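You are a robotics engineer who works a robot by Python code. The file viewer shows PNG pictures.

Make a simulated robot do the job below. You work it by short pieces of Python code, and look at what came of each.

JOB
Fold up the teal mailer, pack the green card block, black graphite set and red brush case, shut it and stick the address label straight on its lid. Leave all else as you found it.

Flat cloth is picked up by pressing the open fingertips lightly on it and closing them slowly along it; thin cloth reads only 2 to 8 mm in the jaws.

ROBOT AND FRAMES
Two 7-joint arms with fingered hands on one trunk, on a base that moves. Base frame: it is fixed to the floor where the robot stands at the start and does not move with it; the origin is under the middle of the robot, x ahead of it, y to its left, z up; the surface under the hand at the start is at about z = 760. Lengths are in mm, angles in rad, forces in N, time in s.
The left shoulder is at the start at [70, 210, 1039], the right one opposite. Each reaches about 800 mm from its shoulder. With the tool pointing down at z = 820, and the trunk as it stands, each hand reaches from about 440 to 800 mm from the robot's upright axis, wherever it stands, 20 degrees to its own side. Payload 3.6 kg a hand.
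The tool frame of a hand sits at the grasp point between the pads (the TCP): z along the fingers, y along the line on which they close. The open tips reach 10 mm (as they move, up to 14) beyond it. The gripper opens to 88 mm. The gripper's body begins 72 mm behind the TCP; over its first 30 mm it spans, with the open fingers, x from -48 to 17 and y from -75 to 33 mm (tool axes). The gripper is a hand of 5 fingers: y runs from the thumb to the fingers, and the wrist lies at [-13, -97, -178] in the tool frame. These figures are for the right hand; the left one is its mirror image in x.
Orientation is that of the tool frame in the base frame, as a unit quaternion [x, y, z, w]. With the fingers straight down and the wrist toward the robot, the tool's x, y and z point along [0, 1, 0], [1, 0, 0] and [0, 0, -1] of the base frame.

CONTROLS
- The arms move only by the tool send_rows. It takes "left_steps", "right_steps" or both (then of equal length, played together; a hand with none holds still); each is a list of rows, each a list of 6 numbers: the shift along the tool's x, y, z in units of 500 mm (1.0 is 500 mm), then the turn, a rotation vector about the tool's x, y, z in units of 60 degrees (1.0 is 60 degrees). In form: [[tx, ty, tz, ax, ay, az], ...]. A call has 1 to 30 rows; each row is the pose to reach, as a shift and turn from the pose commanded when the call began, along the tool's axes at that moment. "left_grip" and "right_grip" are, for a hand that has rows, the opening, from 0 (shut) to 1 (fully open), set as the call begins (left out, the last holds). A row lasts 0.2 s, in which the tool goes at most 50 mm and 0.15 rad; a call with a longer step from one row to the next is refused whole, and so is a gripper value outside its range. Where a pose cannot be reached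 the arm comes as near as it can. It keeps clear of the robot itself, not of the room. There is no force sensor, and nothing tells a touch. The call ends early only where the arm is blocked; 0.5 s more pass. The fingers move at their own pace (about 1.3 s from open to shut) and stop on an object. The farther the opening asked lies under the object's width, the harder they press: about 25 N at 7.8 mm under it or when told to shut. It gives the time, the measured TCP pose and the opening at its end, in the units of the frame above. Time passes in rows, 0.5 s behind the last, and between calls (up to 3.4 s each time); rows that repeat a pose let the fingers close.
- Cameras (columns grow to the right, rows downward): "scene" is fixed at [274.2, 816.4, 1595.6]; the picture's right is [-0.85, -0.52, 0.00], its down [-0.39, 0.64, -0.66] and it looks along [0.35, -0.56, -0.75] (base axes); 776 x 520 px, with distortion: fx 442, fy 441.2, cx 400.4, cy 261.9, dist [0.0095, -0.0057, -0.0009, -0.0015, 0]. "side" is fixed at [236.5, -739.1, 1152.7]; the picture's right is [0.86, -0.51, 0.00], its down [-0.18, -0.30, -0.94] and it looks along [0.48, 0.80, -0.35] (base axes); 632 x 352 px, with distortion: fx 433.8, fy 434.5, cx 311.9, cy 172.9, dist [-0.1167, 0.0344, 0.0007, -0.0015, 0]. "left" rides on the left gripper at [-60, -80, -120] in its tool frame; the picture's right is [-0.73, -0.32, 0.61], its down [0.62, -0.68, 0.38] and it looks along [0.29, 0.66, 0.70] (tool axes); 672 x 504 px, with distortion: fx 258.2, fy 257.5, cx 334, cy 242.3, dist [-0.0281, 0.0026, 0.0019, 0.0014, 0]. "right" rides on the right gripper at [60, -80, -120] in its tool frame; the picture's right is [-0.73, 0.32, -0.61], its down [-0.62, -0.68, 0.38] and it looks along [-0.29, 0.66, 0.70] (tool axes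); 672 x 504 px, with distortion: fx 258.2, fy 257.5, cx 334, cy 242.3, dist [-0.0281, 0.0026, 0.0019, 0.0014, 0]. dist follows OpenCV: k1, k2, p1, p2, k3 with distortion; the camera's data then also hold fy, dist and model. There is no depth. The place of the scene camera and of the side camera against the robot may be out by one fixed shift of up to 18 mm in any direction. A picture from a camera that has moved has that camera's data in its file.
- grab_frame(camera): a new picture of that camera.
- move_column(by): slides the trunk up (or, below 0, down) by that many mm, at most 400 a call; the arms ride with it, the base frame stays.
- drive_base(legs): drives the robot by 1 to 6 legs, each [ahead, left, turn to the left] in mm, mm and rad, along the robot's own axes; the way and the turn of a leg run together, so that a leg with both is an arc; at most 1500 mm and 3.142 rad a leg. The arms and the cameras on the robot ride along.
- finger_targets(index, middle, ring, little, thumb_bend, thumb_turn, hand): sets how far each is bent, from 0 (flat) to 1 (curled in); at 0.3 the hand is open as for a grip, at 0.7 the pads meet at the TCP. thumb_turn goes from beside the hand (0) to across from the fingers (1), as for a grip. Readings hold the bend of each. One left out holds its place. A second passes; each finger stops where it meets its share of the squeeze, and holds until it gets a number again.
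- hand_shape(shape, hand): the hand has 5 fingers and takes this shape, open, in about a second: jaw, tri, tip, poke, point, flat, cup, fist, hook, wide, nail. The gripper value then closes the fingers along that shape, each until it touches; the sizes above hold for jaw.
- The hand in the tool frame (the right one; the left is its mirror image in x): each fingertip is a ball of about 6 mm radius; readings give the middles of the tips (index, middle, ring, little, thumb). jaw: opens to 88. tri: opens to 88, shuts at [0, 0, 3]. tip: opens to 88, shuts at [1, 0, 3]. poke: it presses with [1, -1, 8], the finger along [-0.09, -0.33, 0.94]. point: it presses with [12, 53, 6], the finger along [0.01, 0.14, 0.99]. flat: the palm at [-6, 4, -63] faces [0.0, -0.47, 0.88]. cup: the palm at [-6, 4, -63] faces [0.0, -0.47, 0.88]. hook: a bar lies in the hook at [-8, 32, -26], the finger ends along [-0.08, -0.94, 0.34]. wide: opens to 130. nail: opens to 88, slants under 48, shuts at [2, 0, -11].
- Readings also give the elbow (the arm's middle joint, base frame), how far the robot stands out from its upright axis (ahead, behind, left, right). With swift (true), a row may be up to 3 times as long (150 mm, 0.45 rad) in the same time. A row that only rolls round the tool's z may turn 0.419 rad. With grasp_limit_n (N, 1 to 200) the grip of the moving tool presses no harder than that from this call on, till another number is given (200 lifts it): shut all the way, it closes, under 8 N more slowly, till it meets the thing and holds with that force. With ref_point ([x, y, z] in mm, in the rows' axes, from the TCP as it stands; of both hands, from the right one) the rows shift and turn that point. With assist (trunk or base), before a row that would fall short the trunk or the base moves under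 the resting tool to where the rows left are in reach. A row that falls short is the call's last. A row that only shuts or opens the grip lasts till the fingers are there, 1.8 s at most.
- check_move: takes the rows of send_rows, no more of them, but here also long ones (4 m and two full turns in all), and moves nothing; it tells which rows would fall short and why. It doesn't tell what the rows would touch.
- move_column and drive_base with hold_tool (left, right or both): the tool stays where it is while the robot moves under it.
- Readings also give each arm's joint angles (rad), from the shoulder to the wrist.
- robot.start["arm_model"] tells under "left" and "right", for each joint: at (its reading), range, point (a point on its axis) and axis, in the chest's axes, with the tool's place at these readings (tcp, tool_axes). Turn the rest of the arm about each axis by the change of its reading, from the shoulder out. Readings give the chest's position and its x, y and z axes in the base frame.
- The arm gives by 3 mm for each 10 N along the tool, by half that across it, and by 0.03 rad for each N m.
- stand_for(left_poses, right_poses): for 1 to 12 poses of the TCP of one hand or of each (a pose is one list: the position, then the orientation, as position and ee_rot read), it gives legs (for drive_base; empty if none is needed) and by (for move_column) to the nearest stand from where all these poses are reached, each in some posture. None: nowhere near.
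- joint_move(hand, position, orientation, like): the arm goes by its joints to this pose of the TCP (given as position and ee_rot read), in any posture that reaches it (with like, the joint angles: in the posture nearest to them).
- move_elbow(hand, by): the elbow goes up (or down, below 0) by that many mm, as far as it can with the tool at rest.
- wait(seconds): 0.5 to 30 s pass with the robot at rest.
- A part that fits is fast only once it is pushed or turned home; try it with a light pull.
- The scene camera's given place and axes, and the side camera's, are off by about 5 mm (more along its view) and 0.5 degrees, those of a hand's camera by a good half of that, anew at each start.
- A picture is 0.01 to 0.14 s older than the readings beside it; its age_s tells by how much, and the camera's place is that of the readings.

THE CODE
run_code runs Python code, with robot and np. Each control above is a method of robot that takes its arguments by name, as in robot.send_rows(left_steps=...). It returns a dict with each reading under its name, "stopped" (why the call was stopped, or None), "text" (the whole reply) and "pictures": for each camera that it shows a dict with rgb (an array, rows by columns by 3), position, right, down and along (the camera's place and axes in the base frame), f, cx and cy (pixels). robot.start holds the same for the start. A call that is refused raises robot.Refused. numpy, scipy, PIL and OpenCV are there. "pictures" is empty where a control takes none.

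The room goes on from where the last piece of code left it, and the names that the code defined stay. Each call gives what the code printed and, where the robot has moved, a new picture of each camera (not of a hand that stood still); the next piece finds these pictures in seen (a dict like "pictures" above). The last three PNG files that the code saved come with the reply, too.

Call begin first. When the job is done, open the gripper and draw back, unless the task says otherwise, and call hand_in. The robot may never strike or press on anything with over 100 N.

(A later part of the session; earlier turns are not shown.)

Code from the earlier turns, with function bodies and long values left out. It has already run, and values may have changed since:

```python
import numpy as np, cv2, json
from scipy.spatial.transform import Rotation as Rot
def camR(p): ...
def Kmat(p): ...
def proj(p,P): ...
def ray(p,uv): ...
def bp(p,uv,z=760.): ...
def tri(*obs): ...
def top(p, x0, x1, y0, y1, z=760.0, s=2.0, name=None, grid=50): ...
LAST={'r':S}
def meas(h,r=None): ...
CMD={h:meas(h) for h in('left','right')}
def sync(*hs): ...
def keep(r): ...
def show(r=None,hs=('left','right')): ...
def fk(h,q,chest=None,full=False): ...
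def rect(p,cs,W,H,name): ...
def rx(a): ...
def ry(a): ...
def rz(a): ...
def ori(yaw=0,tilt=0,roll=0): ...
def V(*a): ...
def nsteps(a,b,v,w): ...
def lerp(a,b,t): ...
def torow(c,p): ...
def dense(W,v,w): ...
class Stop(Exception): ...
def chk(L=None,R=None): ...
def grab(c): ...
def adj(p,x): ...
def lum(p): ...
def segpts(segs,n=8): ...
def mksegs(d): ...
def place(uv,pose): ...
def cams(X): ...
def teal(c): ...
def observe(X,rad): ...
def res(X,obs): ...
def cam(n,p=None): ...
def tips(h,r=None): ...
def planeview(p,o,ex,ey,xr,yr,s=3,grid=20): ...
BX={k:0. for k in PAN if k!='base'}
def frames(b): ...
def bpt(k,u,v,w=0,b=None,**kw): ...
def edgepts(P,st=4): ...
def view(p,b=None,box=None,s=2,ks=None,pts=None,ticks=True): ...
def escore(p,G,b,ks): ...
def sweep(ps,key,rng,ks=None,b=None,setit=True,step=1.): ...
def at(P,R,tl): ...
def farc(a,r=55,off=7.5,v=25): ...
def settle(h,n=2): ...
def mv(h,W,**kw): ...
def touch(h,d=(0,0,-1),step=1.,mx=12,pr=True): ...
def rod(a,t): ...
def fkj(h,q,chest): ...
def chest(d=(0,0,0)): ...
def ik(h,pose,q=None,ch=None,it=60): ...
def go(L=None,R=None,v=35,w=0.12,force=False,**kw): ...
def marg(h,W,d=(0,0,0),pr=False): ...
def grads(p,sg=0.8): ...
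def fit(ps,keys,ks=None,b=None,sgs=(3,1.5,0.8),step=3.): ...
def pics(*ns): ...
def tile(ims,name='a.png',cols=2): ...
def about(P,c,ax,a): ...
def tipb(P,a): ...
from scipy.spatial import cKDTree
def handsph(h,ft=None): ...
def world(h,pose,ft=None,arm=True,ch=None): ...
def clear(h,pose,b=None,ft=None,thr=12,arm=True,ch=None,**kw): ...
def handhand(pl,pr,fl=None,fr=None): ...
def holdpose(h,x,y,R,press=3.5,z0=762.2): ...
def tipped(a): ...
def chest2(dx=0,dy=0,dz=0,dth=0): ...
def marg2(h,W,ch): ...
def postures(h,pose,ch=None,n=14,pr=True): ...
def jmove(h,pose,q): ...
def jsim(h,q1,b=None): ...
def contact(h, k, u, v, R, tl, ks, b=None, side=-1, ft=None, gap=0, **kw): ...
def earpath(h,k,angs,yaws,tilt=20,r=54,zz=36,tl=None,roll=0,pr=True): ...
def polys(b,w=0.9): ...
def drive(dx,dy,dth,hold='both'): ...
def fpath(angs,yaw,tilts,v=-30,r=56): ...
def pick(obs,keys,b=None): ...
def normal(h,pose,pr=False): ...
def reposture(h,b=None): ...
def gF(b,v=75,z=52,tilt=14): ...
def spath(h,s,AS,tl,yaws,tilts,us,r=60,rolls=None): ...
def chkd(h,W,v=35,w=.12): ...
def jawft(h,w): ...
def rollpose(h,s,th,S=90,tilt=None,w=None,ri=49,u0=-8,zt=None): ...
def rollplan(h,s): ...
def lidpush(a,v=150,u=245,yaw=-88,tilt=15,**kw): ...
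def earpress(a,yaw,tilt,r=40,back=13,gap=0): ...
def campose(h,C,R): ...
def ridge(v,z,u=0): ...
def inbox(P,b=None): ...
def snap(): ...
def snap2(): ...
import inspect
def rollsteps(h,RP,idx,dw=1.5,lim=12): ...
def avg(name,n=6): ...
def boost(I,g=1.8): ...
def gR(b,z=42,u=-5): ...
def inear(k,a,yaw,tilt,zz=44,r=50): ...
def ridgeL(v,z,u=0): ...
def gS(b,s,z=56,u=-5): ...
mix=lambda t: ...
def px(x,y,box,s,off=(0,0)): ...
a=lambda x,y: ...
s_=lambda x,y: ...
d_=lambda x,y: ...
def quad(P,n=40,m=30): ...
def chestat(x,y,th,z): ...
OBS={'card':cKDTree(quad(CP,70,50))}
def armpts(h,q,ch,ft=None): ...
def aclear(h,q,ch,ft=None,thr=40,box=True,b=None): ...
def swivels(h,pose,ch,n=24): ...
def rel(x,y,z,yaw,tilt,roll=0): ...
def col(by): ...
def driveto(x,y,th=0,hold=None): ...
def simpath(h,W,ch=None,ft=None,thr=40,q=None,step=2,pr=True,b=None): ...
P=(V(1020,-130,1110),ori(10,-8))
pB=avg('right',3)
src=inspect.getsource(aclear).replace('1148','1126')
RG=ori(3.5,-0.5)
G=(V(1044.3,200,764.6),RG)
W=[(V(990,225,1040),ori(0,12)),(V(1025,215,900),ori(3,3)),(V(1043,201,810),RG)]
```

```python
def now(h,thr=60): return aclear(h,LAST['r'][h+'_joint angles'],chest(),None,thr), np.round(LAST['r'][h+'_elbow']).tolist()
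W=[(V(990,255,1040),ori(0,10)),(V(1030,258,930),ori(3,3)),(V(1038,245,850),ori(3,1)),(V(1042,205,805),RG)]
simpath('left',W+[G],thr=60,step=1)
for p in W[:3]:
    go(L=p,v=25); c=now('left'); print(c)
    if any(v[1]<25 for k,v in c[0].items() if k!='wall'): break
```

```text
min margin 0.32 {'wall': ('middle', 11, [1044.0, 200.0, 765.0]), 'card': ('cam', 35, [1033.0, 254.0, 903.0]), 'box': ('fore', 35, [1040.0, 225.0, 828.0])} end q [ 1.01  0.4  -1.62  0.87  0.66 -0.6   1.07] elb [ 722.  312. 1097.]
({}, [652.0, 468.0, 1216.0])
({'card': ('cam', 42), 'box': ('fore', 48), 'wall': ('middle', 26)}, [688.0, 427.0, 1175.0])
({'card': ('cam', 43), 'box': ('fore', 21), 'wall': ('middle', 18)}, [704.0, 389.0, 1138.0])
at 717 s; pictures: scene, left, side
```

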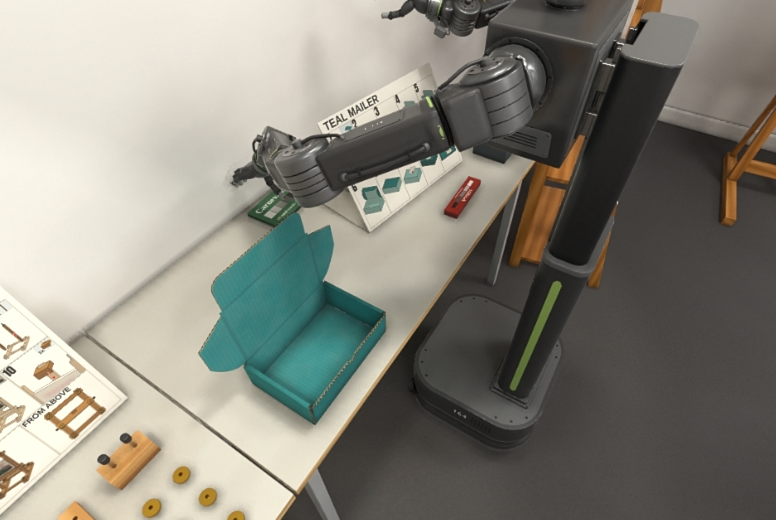

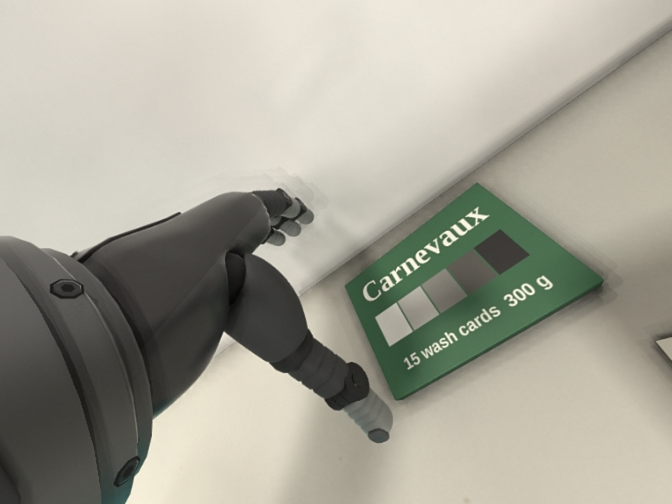

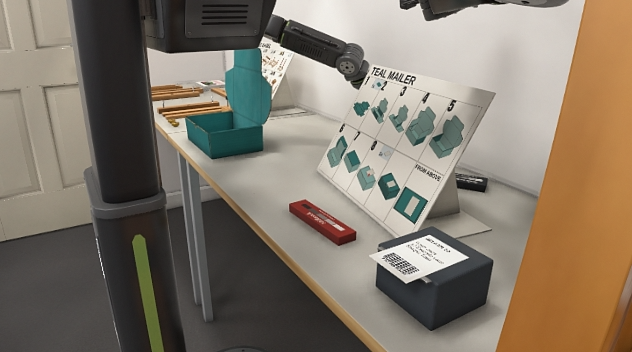

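```python
r=keep(robot.move_elbow(hand='left',by=30.)); print(now('left'))
go(L=[(V(1040,222,832),ori(3,0)),(V(1042,204,803),RG)],v=15); settle('left',2); print(now('left'))
p=avg('left',3); top(p,960,1150,90,310,771.3,5,'a.png',grid=10)
print(tips('left').round(1))
```

```text
({'card': ('cam', 44), 'box': ('fore', 48), 'wall': ('middle', 17)}, [720.0, 388.0, 1169.0])
({'card': ('wrist', 41), 'box': ('upper', 44), 'wall': ('middle', 13)}, [735.0, 340.0, 1140.0])
[[1107.7  202.9  808.3]
 [1108.   217.   806.8]
 [1107.3  230.3  811. ]
 [1102.7  244.3  827. ]
 [ 978.8  199.   810.8]]
at 720 s; pictures: scene, left, side, a.png
```

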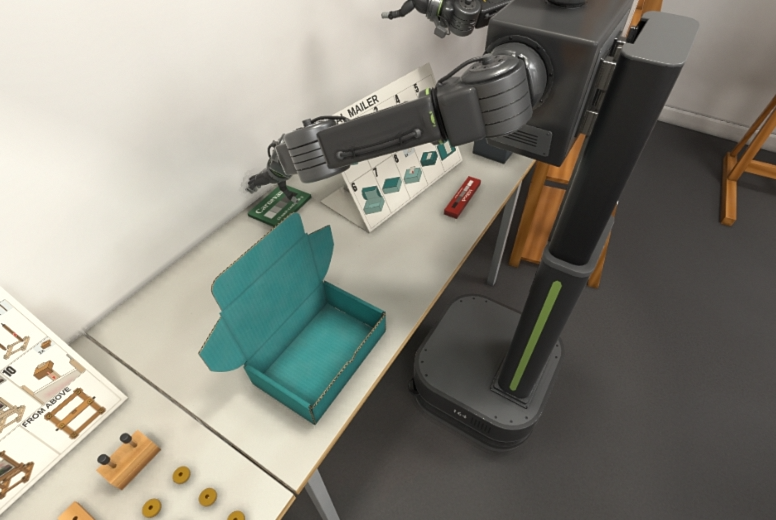

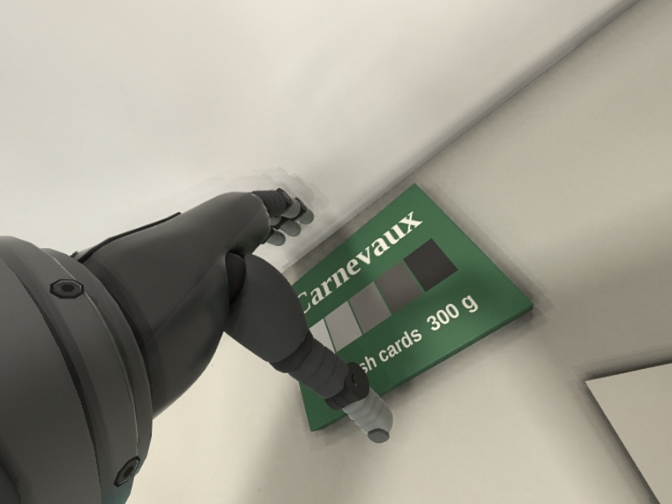

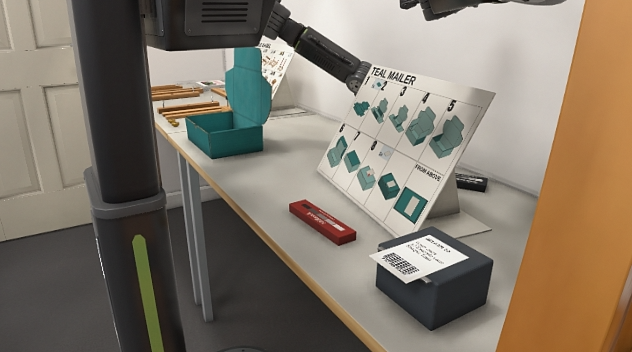

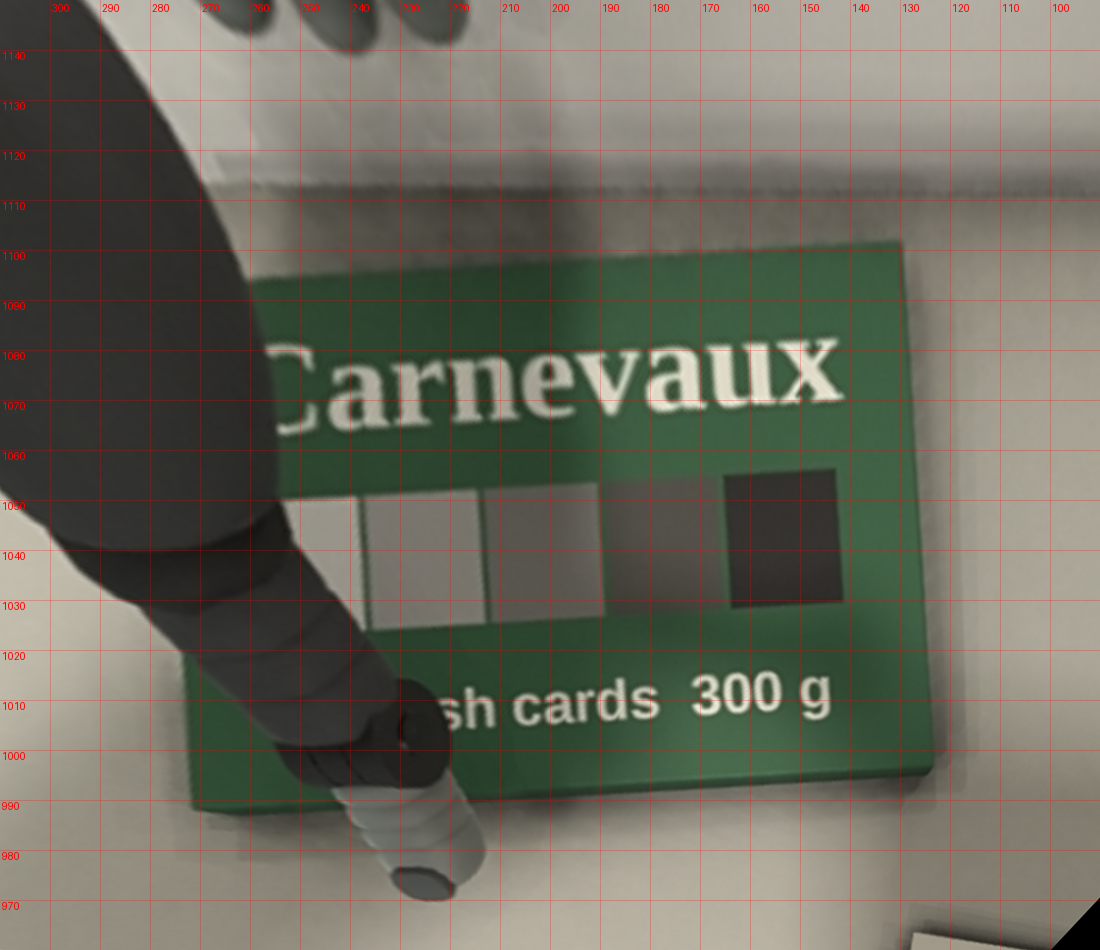

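```python
go(L=(V(1044,200,780),RG),v=10); go(L=(V(1044.3,200,764.8),RG),v=5); settle('left',1); print(now('left'),tips('left').round(1).tolist())
go(L=[CMD['left']]*4,lg=0.6,lim=14,quiet=False); print(tips('left').round(1).tolist())
go(L=(V(1042,202,785),RG),v=5,quiet=False)
p=pics('left')[0]
```

```text
({'card': ('fore', 40), 'box': ('upper', 49), 'wall': ('middle', 11)}, [734.0, 313.0, 1113.0]) [[1109.3, 197.4, 769.7], [1109.6, 211.5, 768.2], [1108.9, 224.8, 772.4], [1104.3, 238.8, 788.4], [980.4, 193.5, 772.2]]
left [1046.2  198.2  766.9] err [ 1.9 -1.8  2.1] [-0.1 -0.3 -0.1] w 98.2 q [ 1.1   0.4  -1.82  0.9   0.72 -0.55  1.2 ] elb [ 734.  312. 1113.]
t 724.0 stopped None base [411.5, 8.2, 0.007] chest [409.0, 6.0, 1254.2]
[[1103.1, 196.7, 767.5], [1100.7, 211.9, 766.5], [1099.4, 224.7, 768.8], [1089.5, 236.9, 781.8], [990.0, 195.3, 769.1]]
left [1043.1  200.8  783.2] err [ 1.1 -1.2 -1.8] [ 0.   0.1 -0.2] w 97.2 q [ 1.15  0.46 -1.85  1.02  0.73 -0.6   1.24] elb [ 735.  329. 1128.]
t 725.4 stopped None base [411.5, 8.2, 0.007] chest [409.4, 4.8, 1251.2]
at 725 s; pictures: scene, left, side
```

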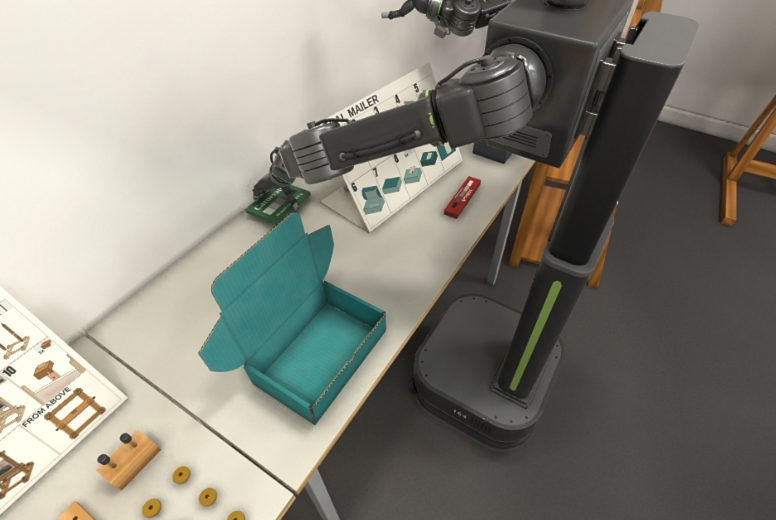

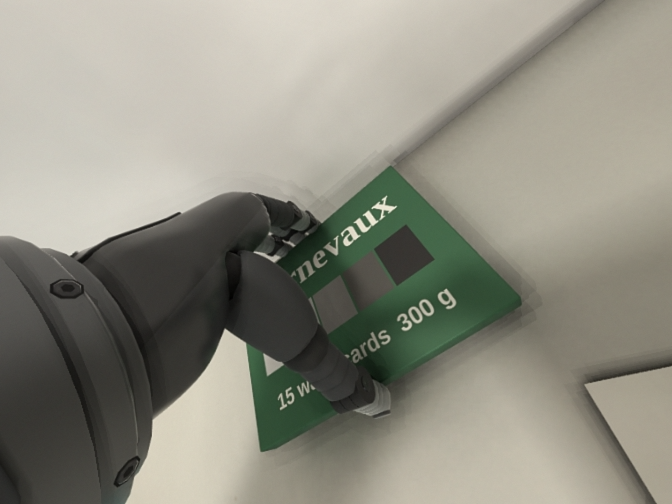

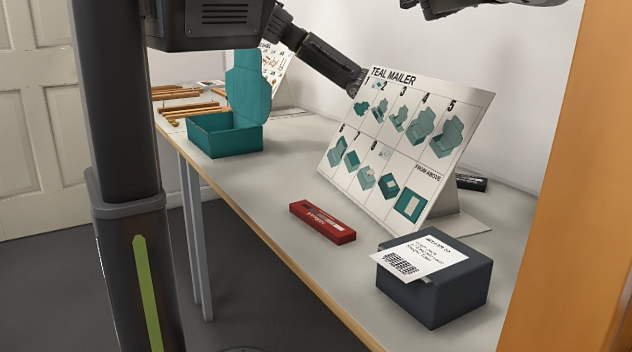

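```python
def rectfit(p,uvs,idx,L,Wd,x0):
    # corners: 0 far-right,1 near-right,2 near-left,3 far-left of the top face; x=(cx,cy,cz,yaw,pitch,roll)
    C=np.array([[Wd/2,-L/2,0],[-Wd/2,-L/2,0],[-Wd/2,L/2,0],[Wd/2,L/2,0]])[idx]
    f=lambda x:(proj(p,x[:3]+(rz(x[3])*ry(x[4])*rx(x[5])).apply(C))-np.array(uvs)).ravel()
    from scipy.optimize import least_squares
    r=least_squares(f,x0); return r.x,np.abs(r.fun).max()
p=avg('left',2)
tile([view(p,None,(370,150,410,190),12),view(p,None,(495,280,535,320),12),view(p,None,(245,425,285,465),12),view(p,None,(350,370,410,430),8)])
print(tips('left').round(1).tolist())
```

```text
[[1099.1, 198.8, 783.5], [1097.5, 213.9, 781.7], [1096.4, 227.2, 784.8], [1086.6, 239.4, 797.8], [985.1, 197.8, 785.3]]
at 725 s; pictures: a.png
```

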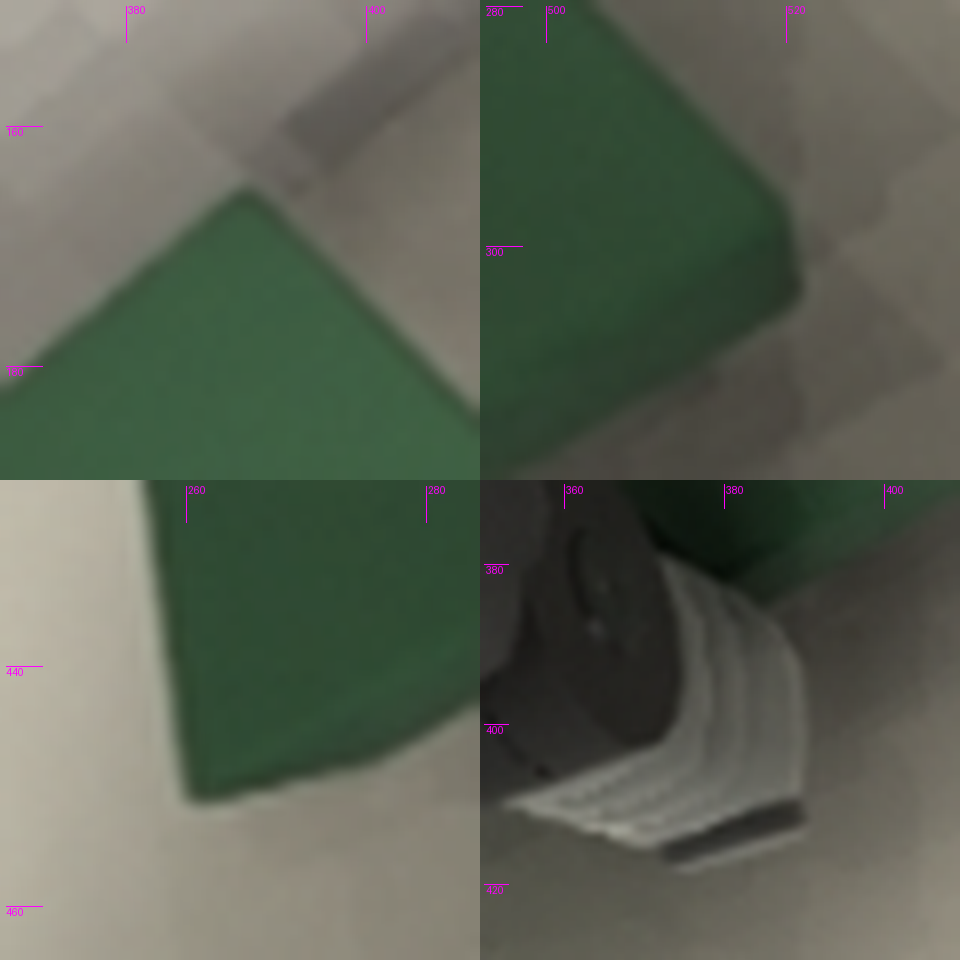

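```python
x,e=rectfit(p,[(389.7,164.6),(519.5,296.5),(260.3,451.3)],[0,1,2],148.5,105.3,np.array([1042,203,787,3.5,0,0.])); print(x.round(1),e)
M=meas('left'); GBT=(M[1].inv().apply(x[:3]-M[0]),M[1].inv()*(rz(x[3])*ry(x[4])*rx(x[5]))); print(GBT[0].round(1))
keep(robot.wait(seconds=2.)); p2=avg('left',2); print(LAST['r']['left_grip_width'])
tile([view(p2,None,(370,150,410,190),12),view(p2,None,(495,280,535,320),12),view(p2,None,(245,425,285,465),12),view(p2,None,(350,370,410,430),8)])
```

```text
[1042.1  204.2  787.     4.2    1.5    1.2] 2.518163455533795e-11
[ 3.5 -0.9 -3.7]
95.9
at 727 s; pictures: scene, side, a.png
```

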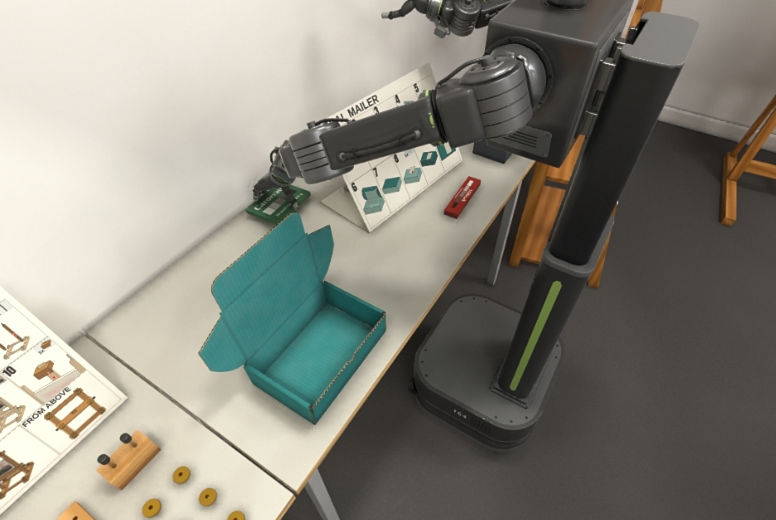

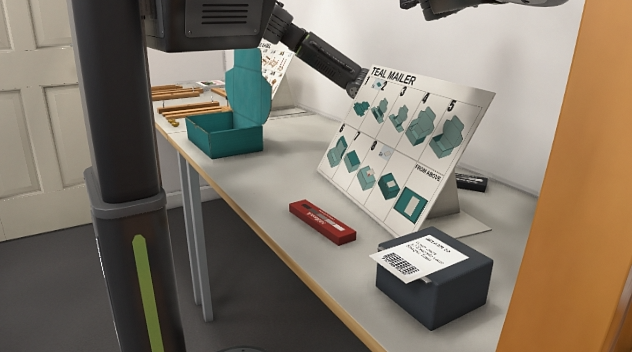

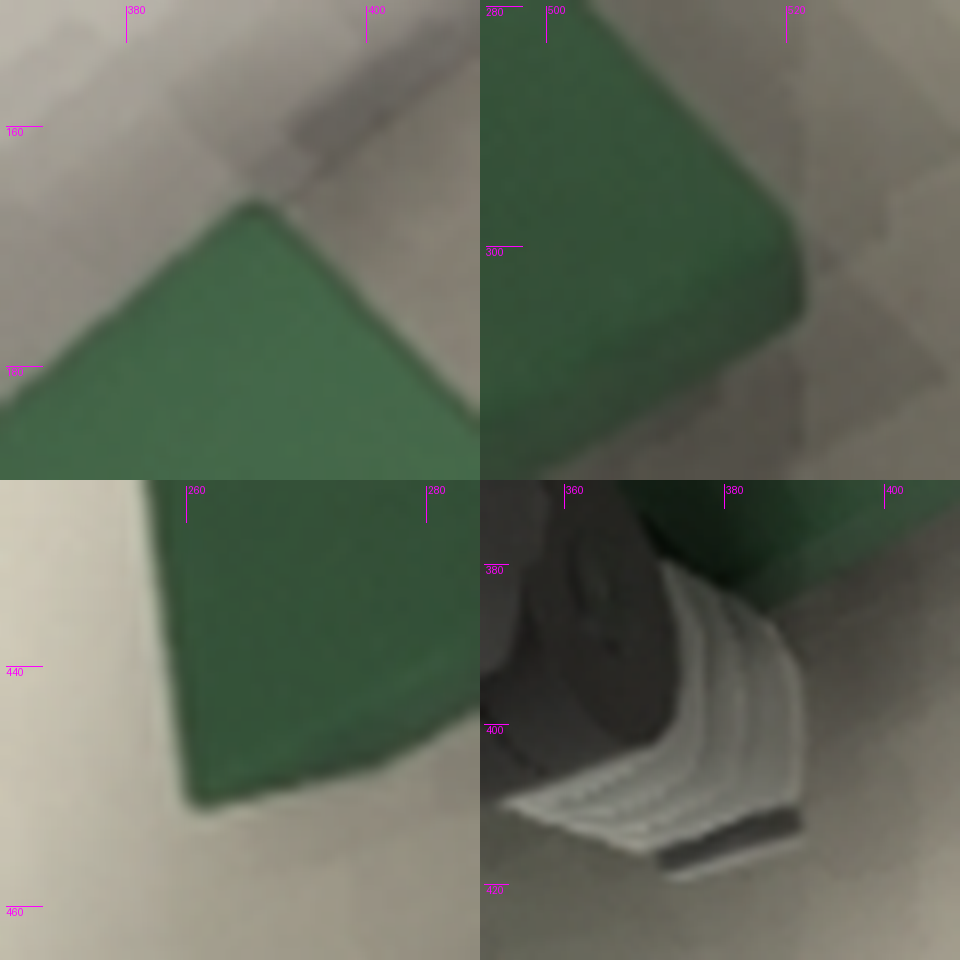

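```python
def shift(pa,pb,box):
    a=cv2.cvtColor(pa['rgb'],cv2.COLOR_RGB2GRAY)[box[1]:box[3],box[0]:box[2]].astype(np.float32); b=cv2.cvtColor(pb['rgb'],cv2.COLOR_RGB2GRAY)[box[1]:box[3],box[0]:box[2]].astype(np.float32)
    w=np.eye(2,3,dtype=np.float32); cv2.findTransformECC(a,b,w,cv2.MOTION_TRANSLATION); return w[:,2].round(2)
bx1=(330,190,410,250); bx2=(385,280,465,340)
print(shift(p,p2,bx1),shift(p,p2,bx2))
for i in range(3):
    keep(robot.wait(seconds=2.)); p3=avg('left',2); print(LAST['r']['left_grip_width'],LAST['r']['left_bend'],shift(p,p3,bx1),shift(p,p3,bx2))
```

```text
[0.64 0.76] [0.4  0.89]
96.9 [0.26, 0.27, 0.27, 0.34, 0.09, 0.97] [-0.   -0.02] [0.41 0.13]
96.9 [0.26, 0.27, 0.27, 0.34, 0.09, 0.97] [0.12 0.75] [-0.21  2.04]
96.9 [0.26, 0.27, 0.27, 0.34, 0.09, 0.97] [-0.3   0.36] [0.12 0.75]
at 733 s; pictures: scene, side
```

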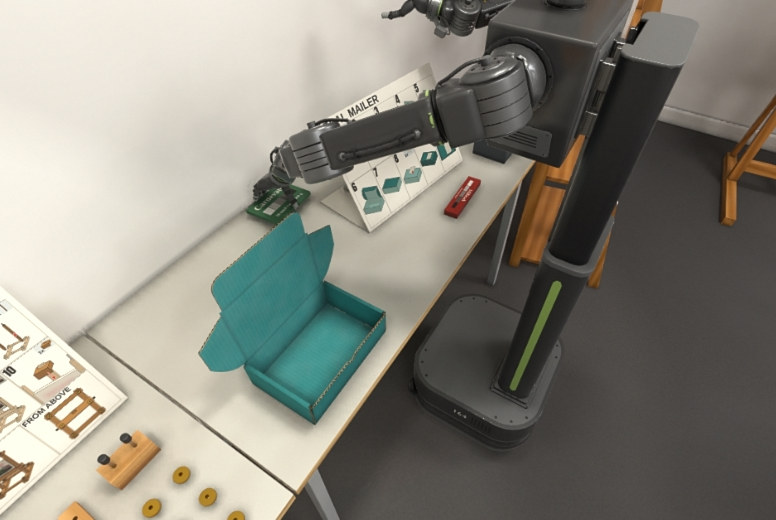

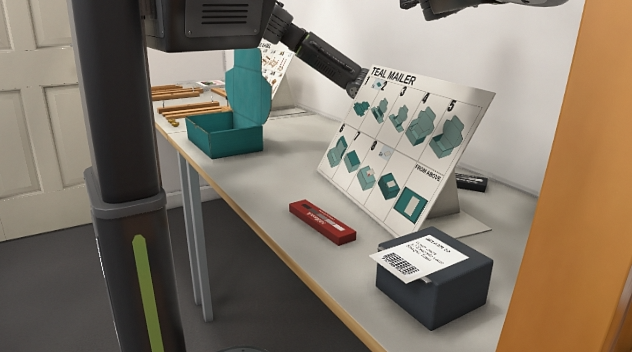

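```python
W=[(V(1035,225,830),RG),(V(1030,255,880),RG),(V(1020,258,960),RG),(V(985,250,1060),RG),(V(930,235,1090),ori(0,0))]
simpath('left',W,thr=60); print(chkd('left',W))
for p_ in W[:3]:
    go(L=p_,v=14); print(now('left'))
go(L=W[3:],v=16); print(now('left'),LAST['r']['left_grip_width'])
p3=avg('left',1); print(shift(p,p3,bx1),shift(p,p3,bx2))
```

```text
min margin 0.34 {'card': ('cam', 36, [1032.0, 240.0, 855.0]), 'box': ('upper', 37, [1038.0, 214.0, 808.0]), 'wall': ('middle', 27, [1038.0, 214.0, 808.0])} end q [ 2.    1.03 -2.03  2.06  1.13 -1.07  1.16] elb [ 644.  466. 1315.]
every row is in reach
({'card': ('cam', 39), 'box': ('fore', 44), 'wall': ('index', 30)}, [727.0, 371.0, 1152.0])
({'card': ('cam', 37), 'box': ('fore', 56), 'wall': ('index', 35)}, [714.0, 405.0, 1186.0])
({'wall': ('index', 44)}, [696.0, 429.0, 1224.0])
({}, [641.0, 475.0, 1280.0]) 96.1
[1.11 2.04] [0.63 1.94]
at 741 s; pictures: scene, left, side
```

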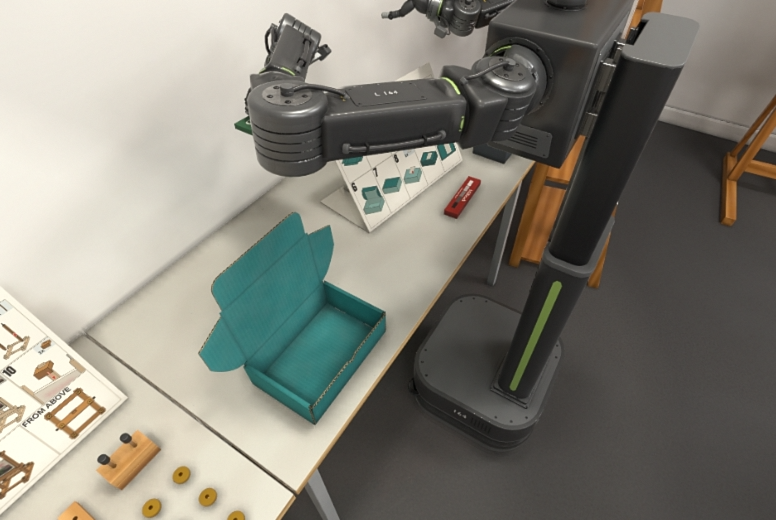

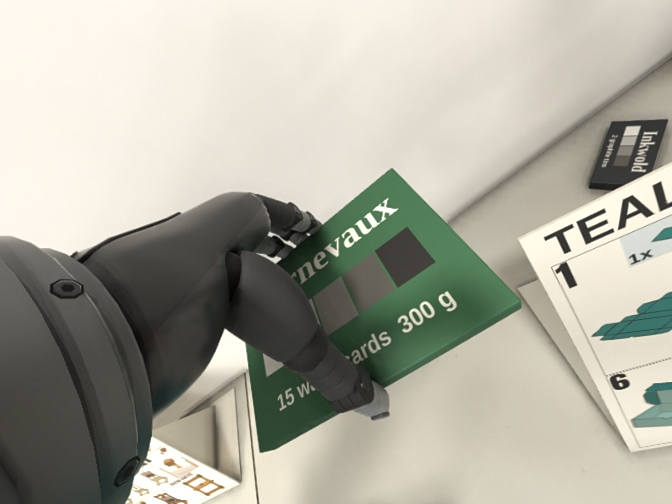

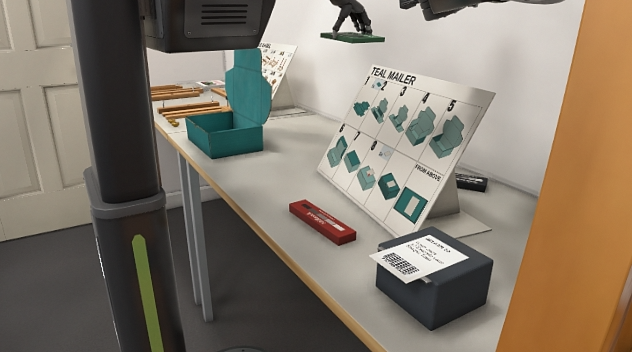

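```python
driveto(115,10); print(CMD['left'][0])
go(L=(V(628,CMD['left'][0][1],875),ori(0,0)),v=20); print(now('left'),LAST['r']['left_grip_width'])
driveto(110,280); print(CMD['left'][0],LAST['r']['left_grip_width'],now('left'))
ps=pics('left','scene','side'); print(shift(p,ps[0],bx1),shift(p,ps[0],bx2))
b={**BX}; print(fit(ps[:2],['x','y','yaw'],ks=['base','SL','F','B','lid','SR','TL','TR'],b=b,sgs=(1.5,.8)))
view(ps[0],BX,None,2).save('a.png')
```

```text
drive [103.0, 9.3, -0.004] None {'left': array([-296.,   -4.,   -1.]), 'right': array([-306.,   -6.,   -1.])}
stands out: [593.0, 267.0, 533.0, 560.0]
[ 634.2  230.5 1089.4]
({}, [373.0, 452.0, 1191.0]) 95.4
drive [115.3, 287.0, 0.003] None {'left': array([  8., 287.,  -2.]), 'right': array([ 13., 286.,   0.])}
stands out: [588.0, 267.0, 517.0, 559.0]
[635.7 517.9 873.4] 95.4 ({'box': ('index', 37)}, [378.0, 732.0, 1190.0])
[3.   3.83] [2.69 2.39]
{'x': 651.4, 'y': 511.0, 'yaw': 0.1}
at 748 s; pictures: scene, right, left, side, a.png
```

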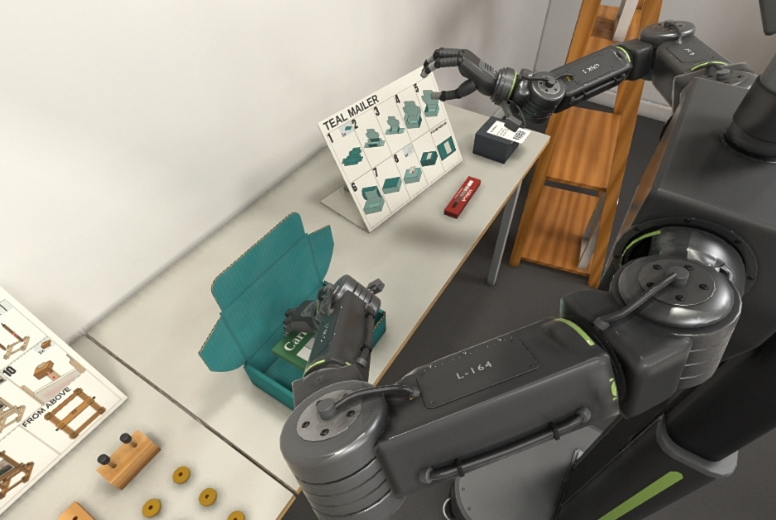

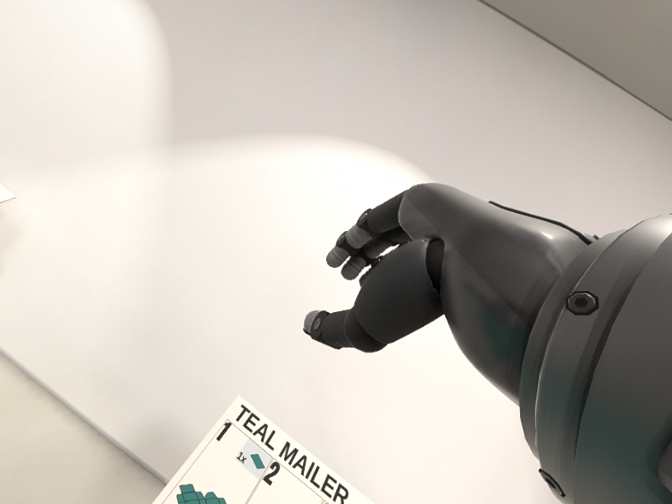

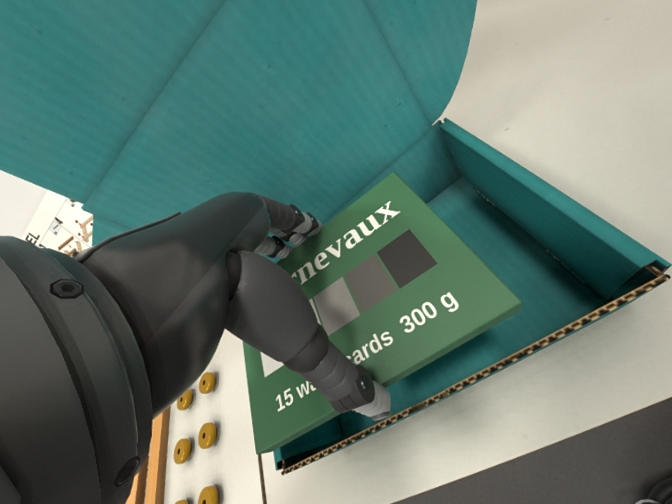

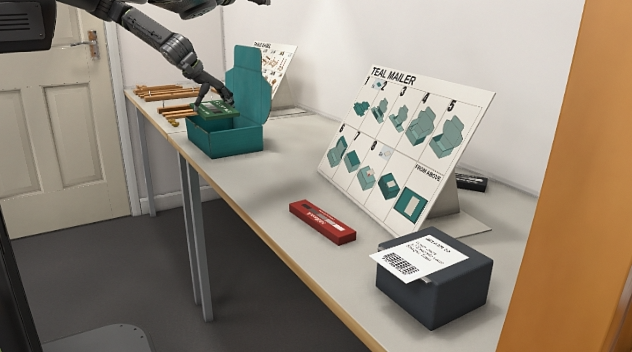

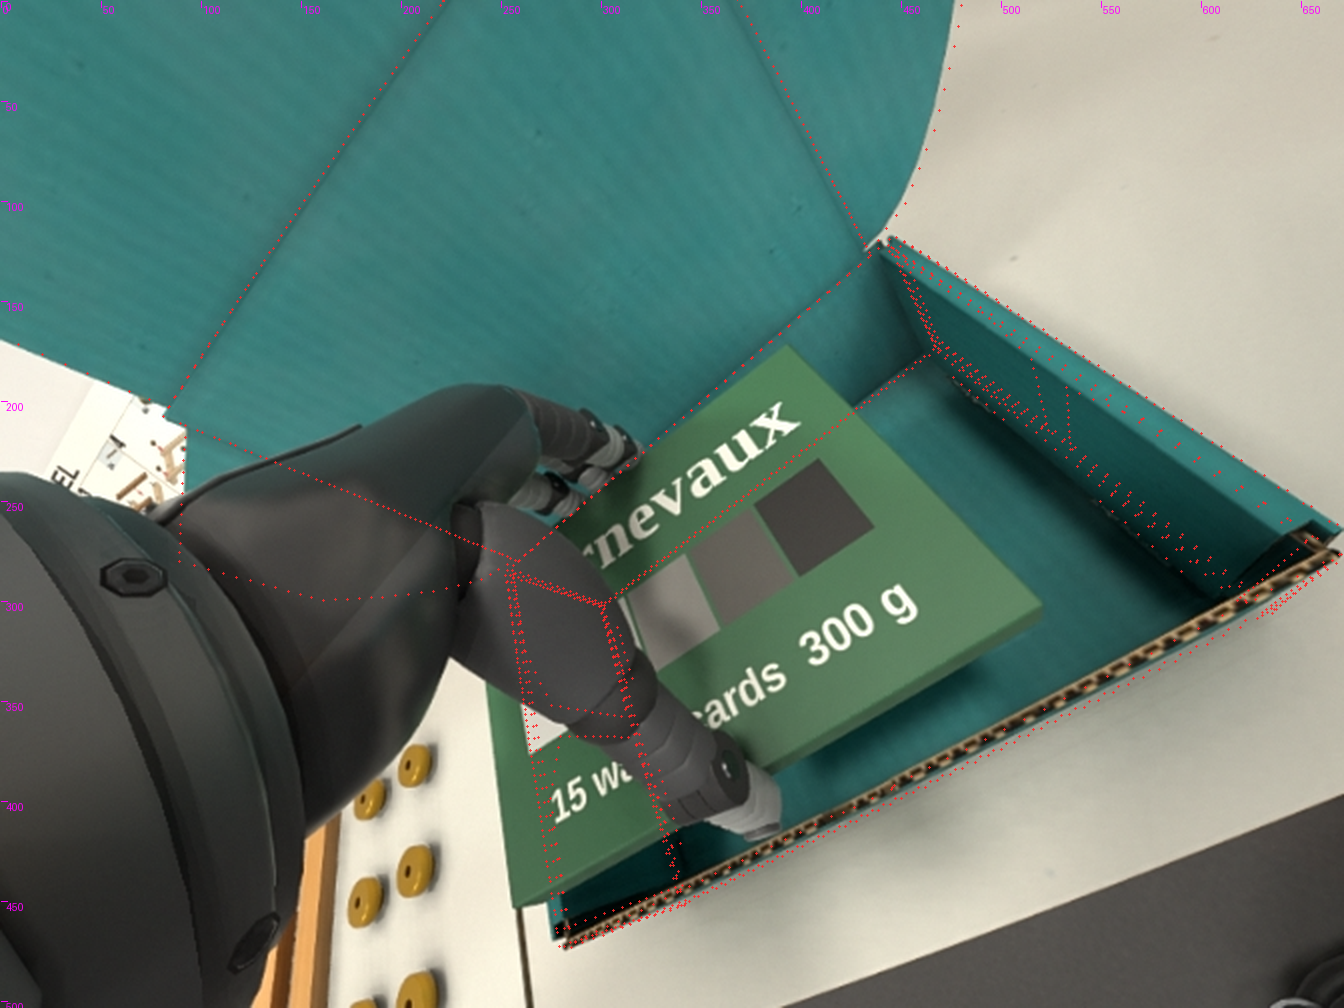

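```python
M=meas('left')
x,e=rectfit(ps[0],[(393.3,172.0),(521.0,302.0),(256.5,453.0)],[0,1,2],148.5,105.3,np.r_[M[0]+V(0,3,3),0,0,0.]); print(x.round(1),M[0])
BX.update(x=650.5,y=510)
GBT=(M[1].inv().apply(x[:3]-M[0]),M[1].inv()*(rz(x[3])*ry(x[4])*rx(x[5])))
Rt=GBT[1].inv(); Rt=Rot.from_rotvec((Rt*ori(0,0).inv()).as_rotvec()*0.7)*ori(0,0)
tgt=lambda z:at(V(652,510,z),Rt,GBT[0])
print(tgt(774)[0],clear('left',tgt(774),thr=15))
go(L=[tgt(860),tgt(800)],v=12); print(now('left'))
go(L=tgt(780),v=6); go(L=tgt(772.5),v=3,quiet=False); print(tips('left').round(1).tolist())
```

```text
[ 6.344e+02  5.196e+02  8.748e+02  1.600e+00 -8.000e-01  6.600e+00] [635.7 517.9 873.4]
[653.29404517 508.21011865 772.71826415] {'middle:base': 1, 'ring:base': 2, 'index:base': 4, 'middle:table': 4, 'ring:table': 5, 'thumb:base': 7, 'index:table': 7, 'thumb:table': 10, 'index:B': 13}
({'box': ('thumb', 14)}, [388.0, 703.0, 1151.0])
left [652.5 506.8 771.7] err [-0.8 -1.4  0.5] [-0.  -0.2  0.1] w 95.7 q [ 1.09  0.78 -1.87  1.5   0.39 -0.61  1.52] elb [ 391.  696. 1133.]
t 752.8 stopped None base [115.3, 287.0, 0.003] chest [117.3, 289.2, 1249.1]
[[708.6, 501.2, 772.8], [707.5, 514.9, 769.0], [707.2, 528.9, 770.1], [698.6, 543.3, 783.4], [595.0, 507.8, 774.1]]
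at 753 s; pictures: scene, left, side
```

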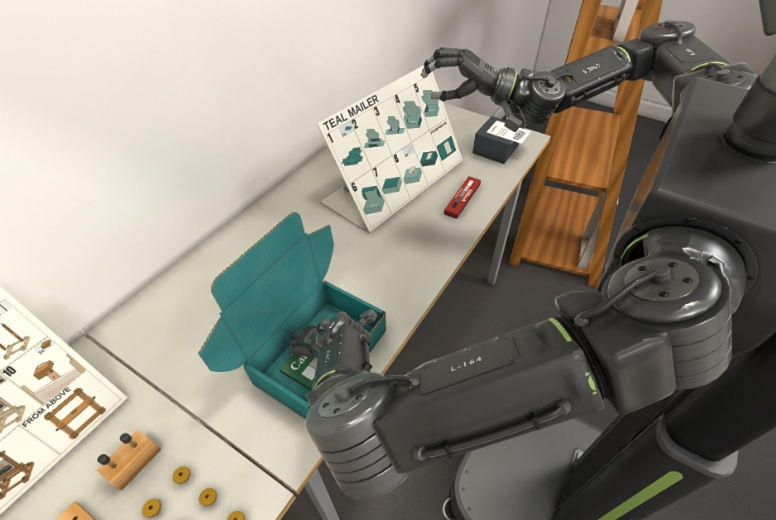

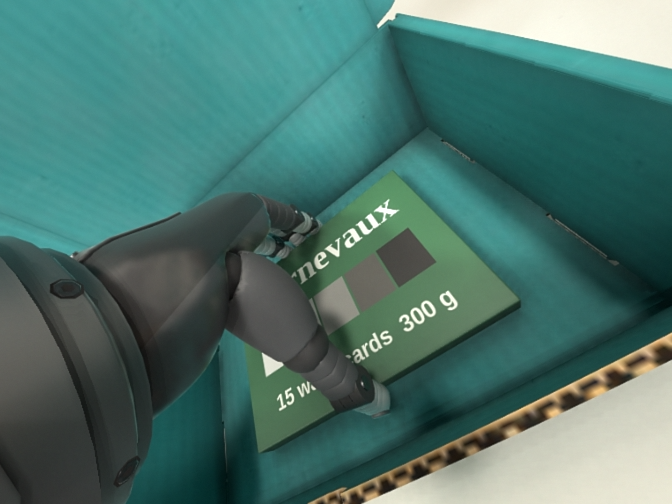

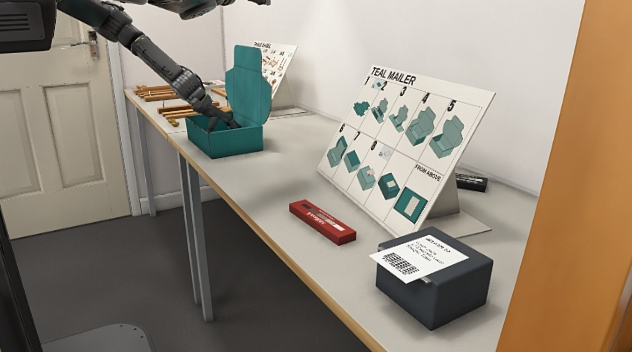

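```python
go(L=[CMD['left']]*3,lg=113/130); print(LAST['r']['left_grip_width'])
go(L=(CMD['left'][0]+V(0,0,20),CMD['left'][1]),v=6)
go(L=[(V(650,508,870),ori(0,0)),(V(620,510,930),ori(-5,5))],v=20)
keep(robot.hand_shape(shape='jaw',hand='left')); go(L=[CMD['left']]*2,lg=.6)
ps=pics('left','scene'); print(fit(ps,['x','y','yaw'],ks=['base','SL','F','B','lid','SR','TL','TR'],sgs=(1.5,.8)))
top(ps[0],560,740,380,640,773.7,4,'a.png',grid=20)
```

```text
113.4
{'x': 650.0, 'y': 512.4, 'yaw': -0.2}
at 760 s; pictures: scene, left, side, a.png
```

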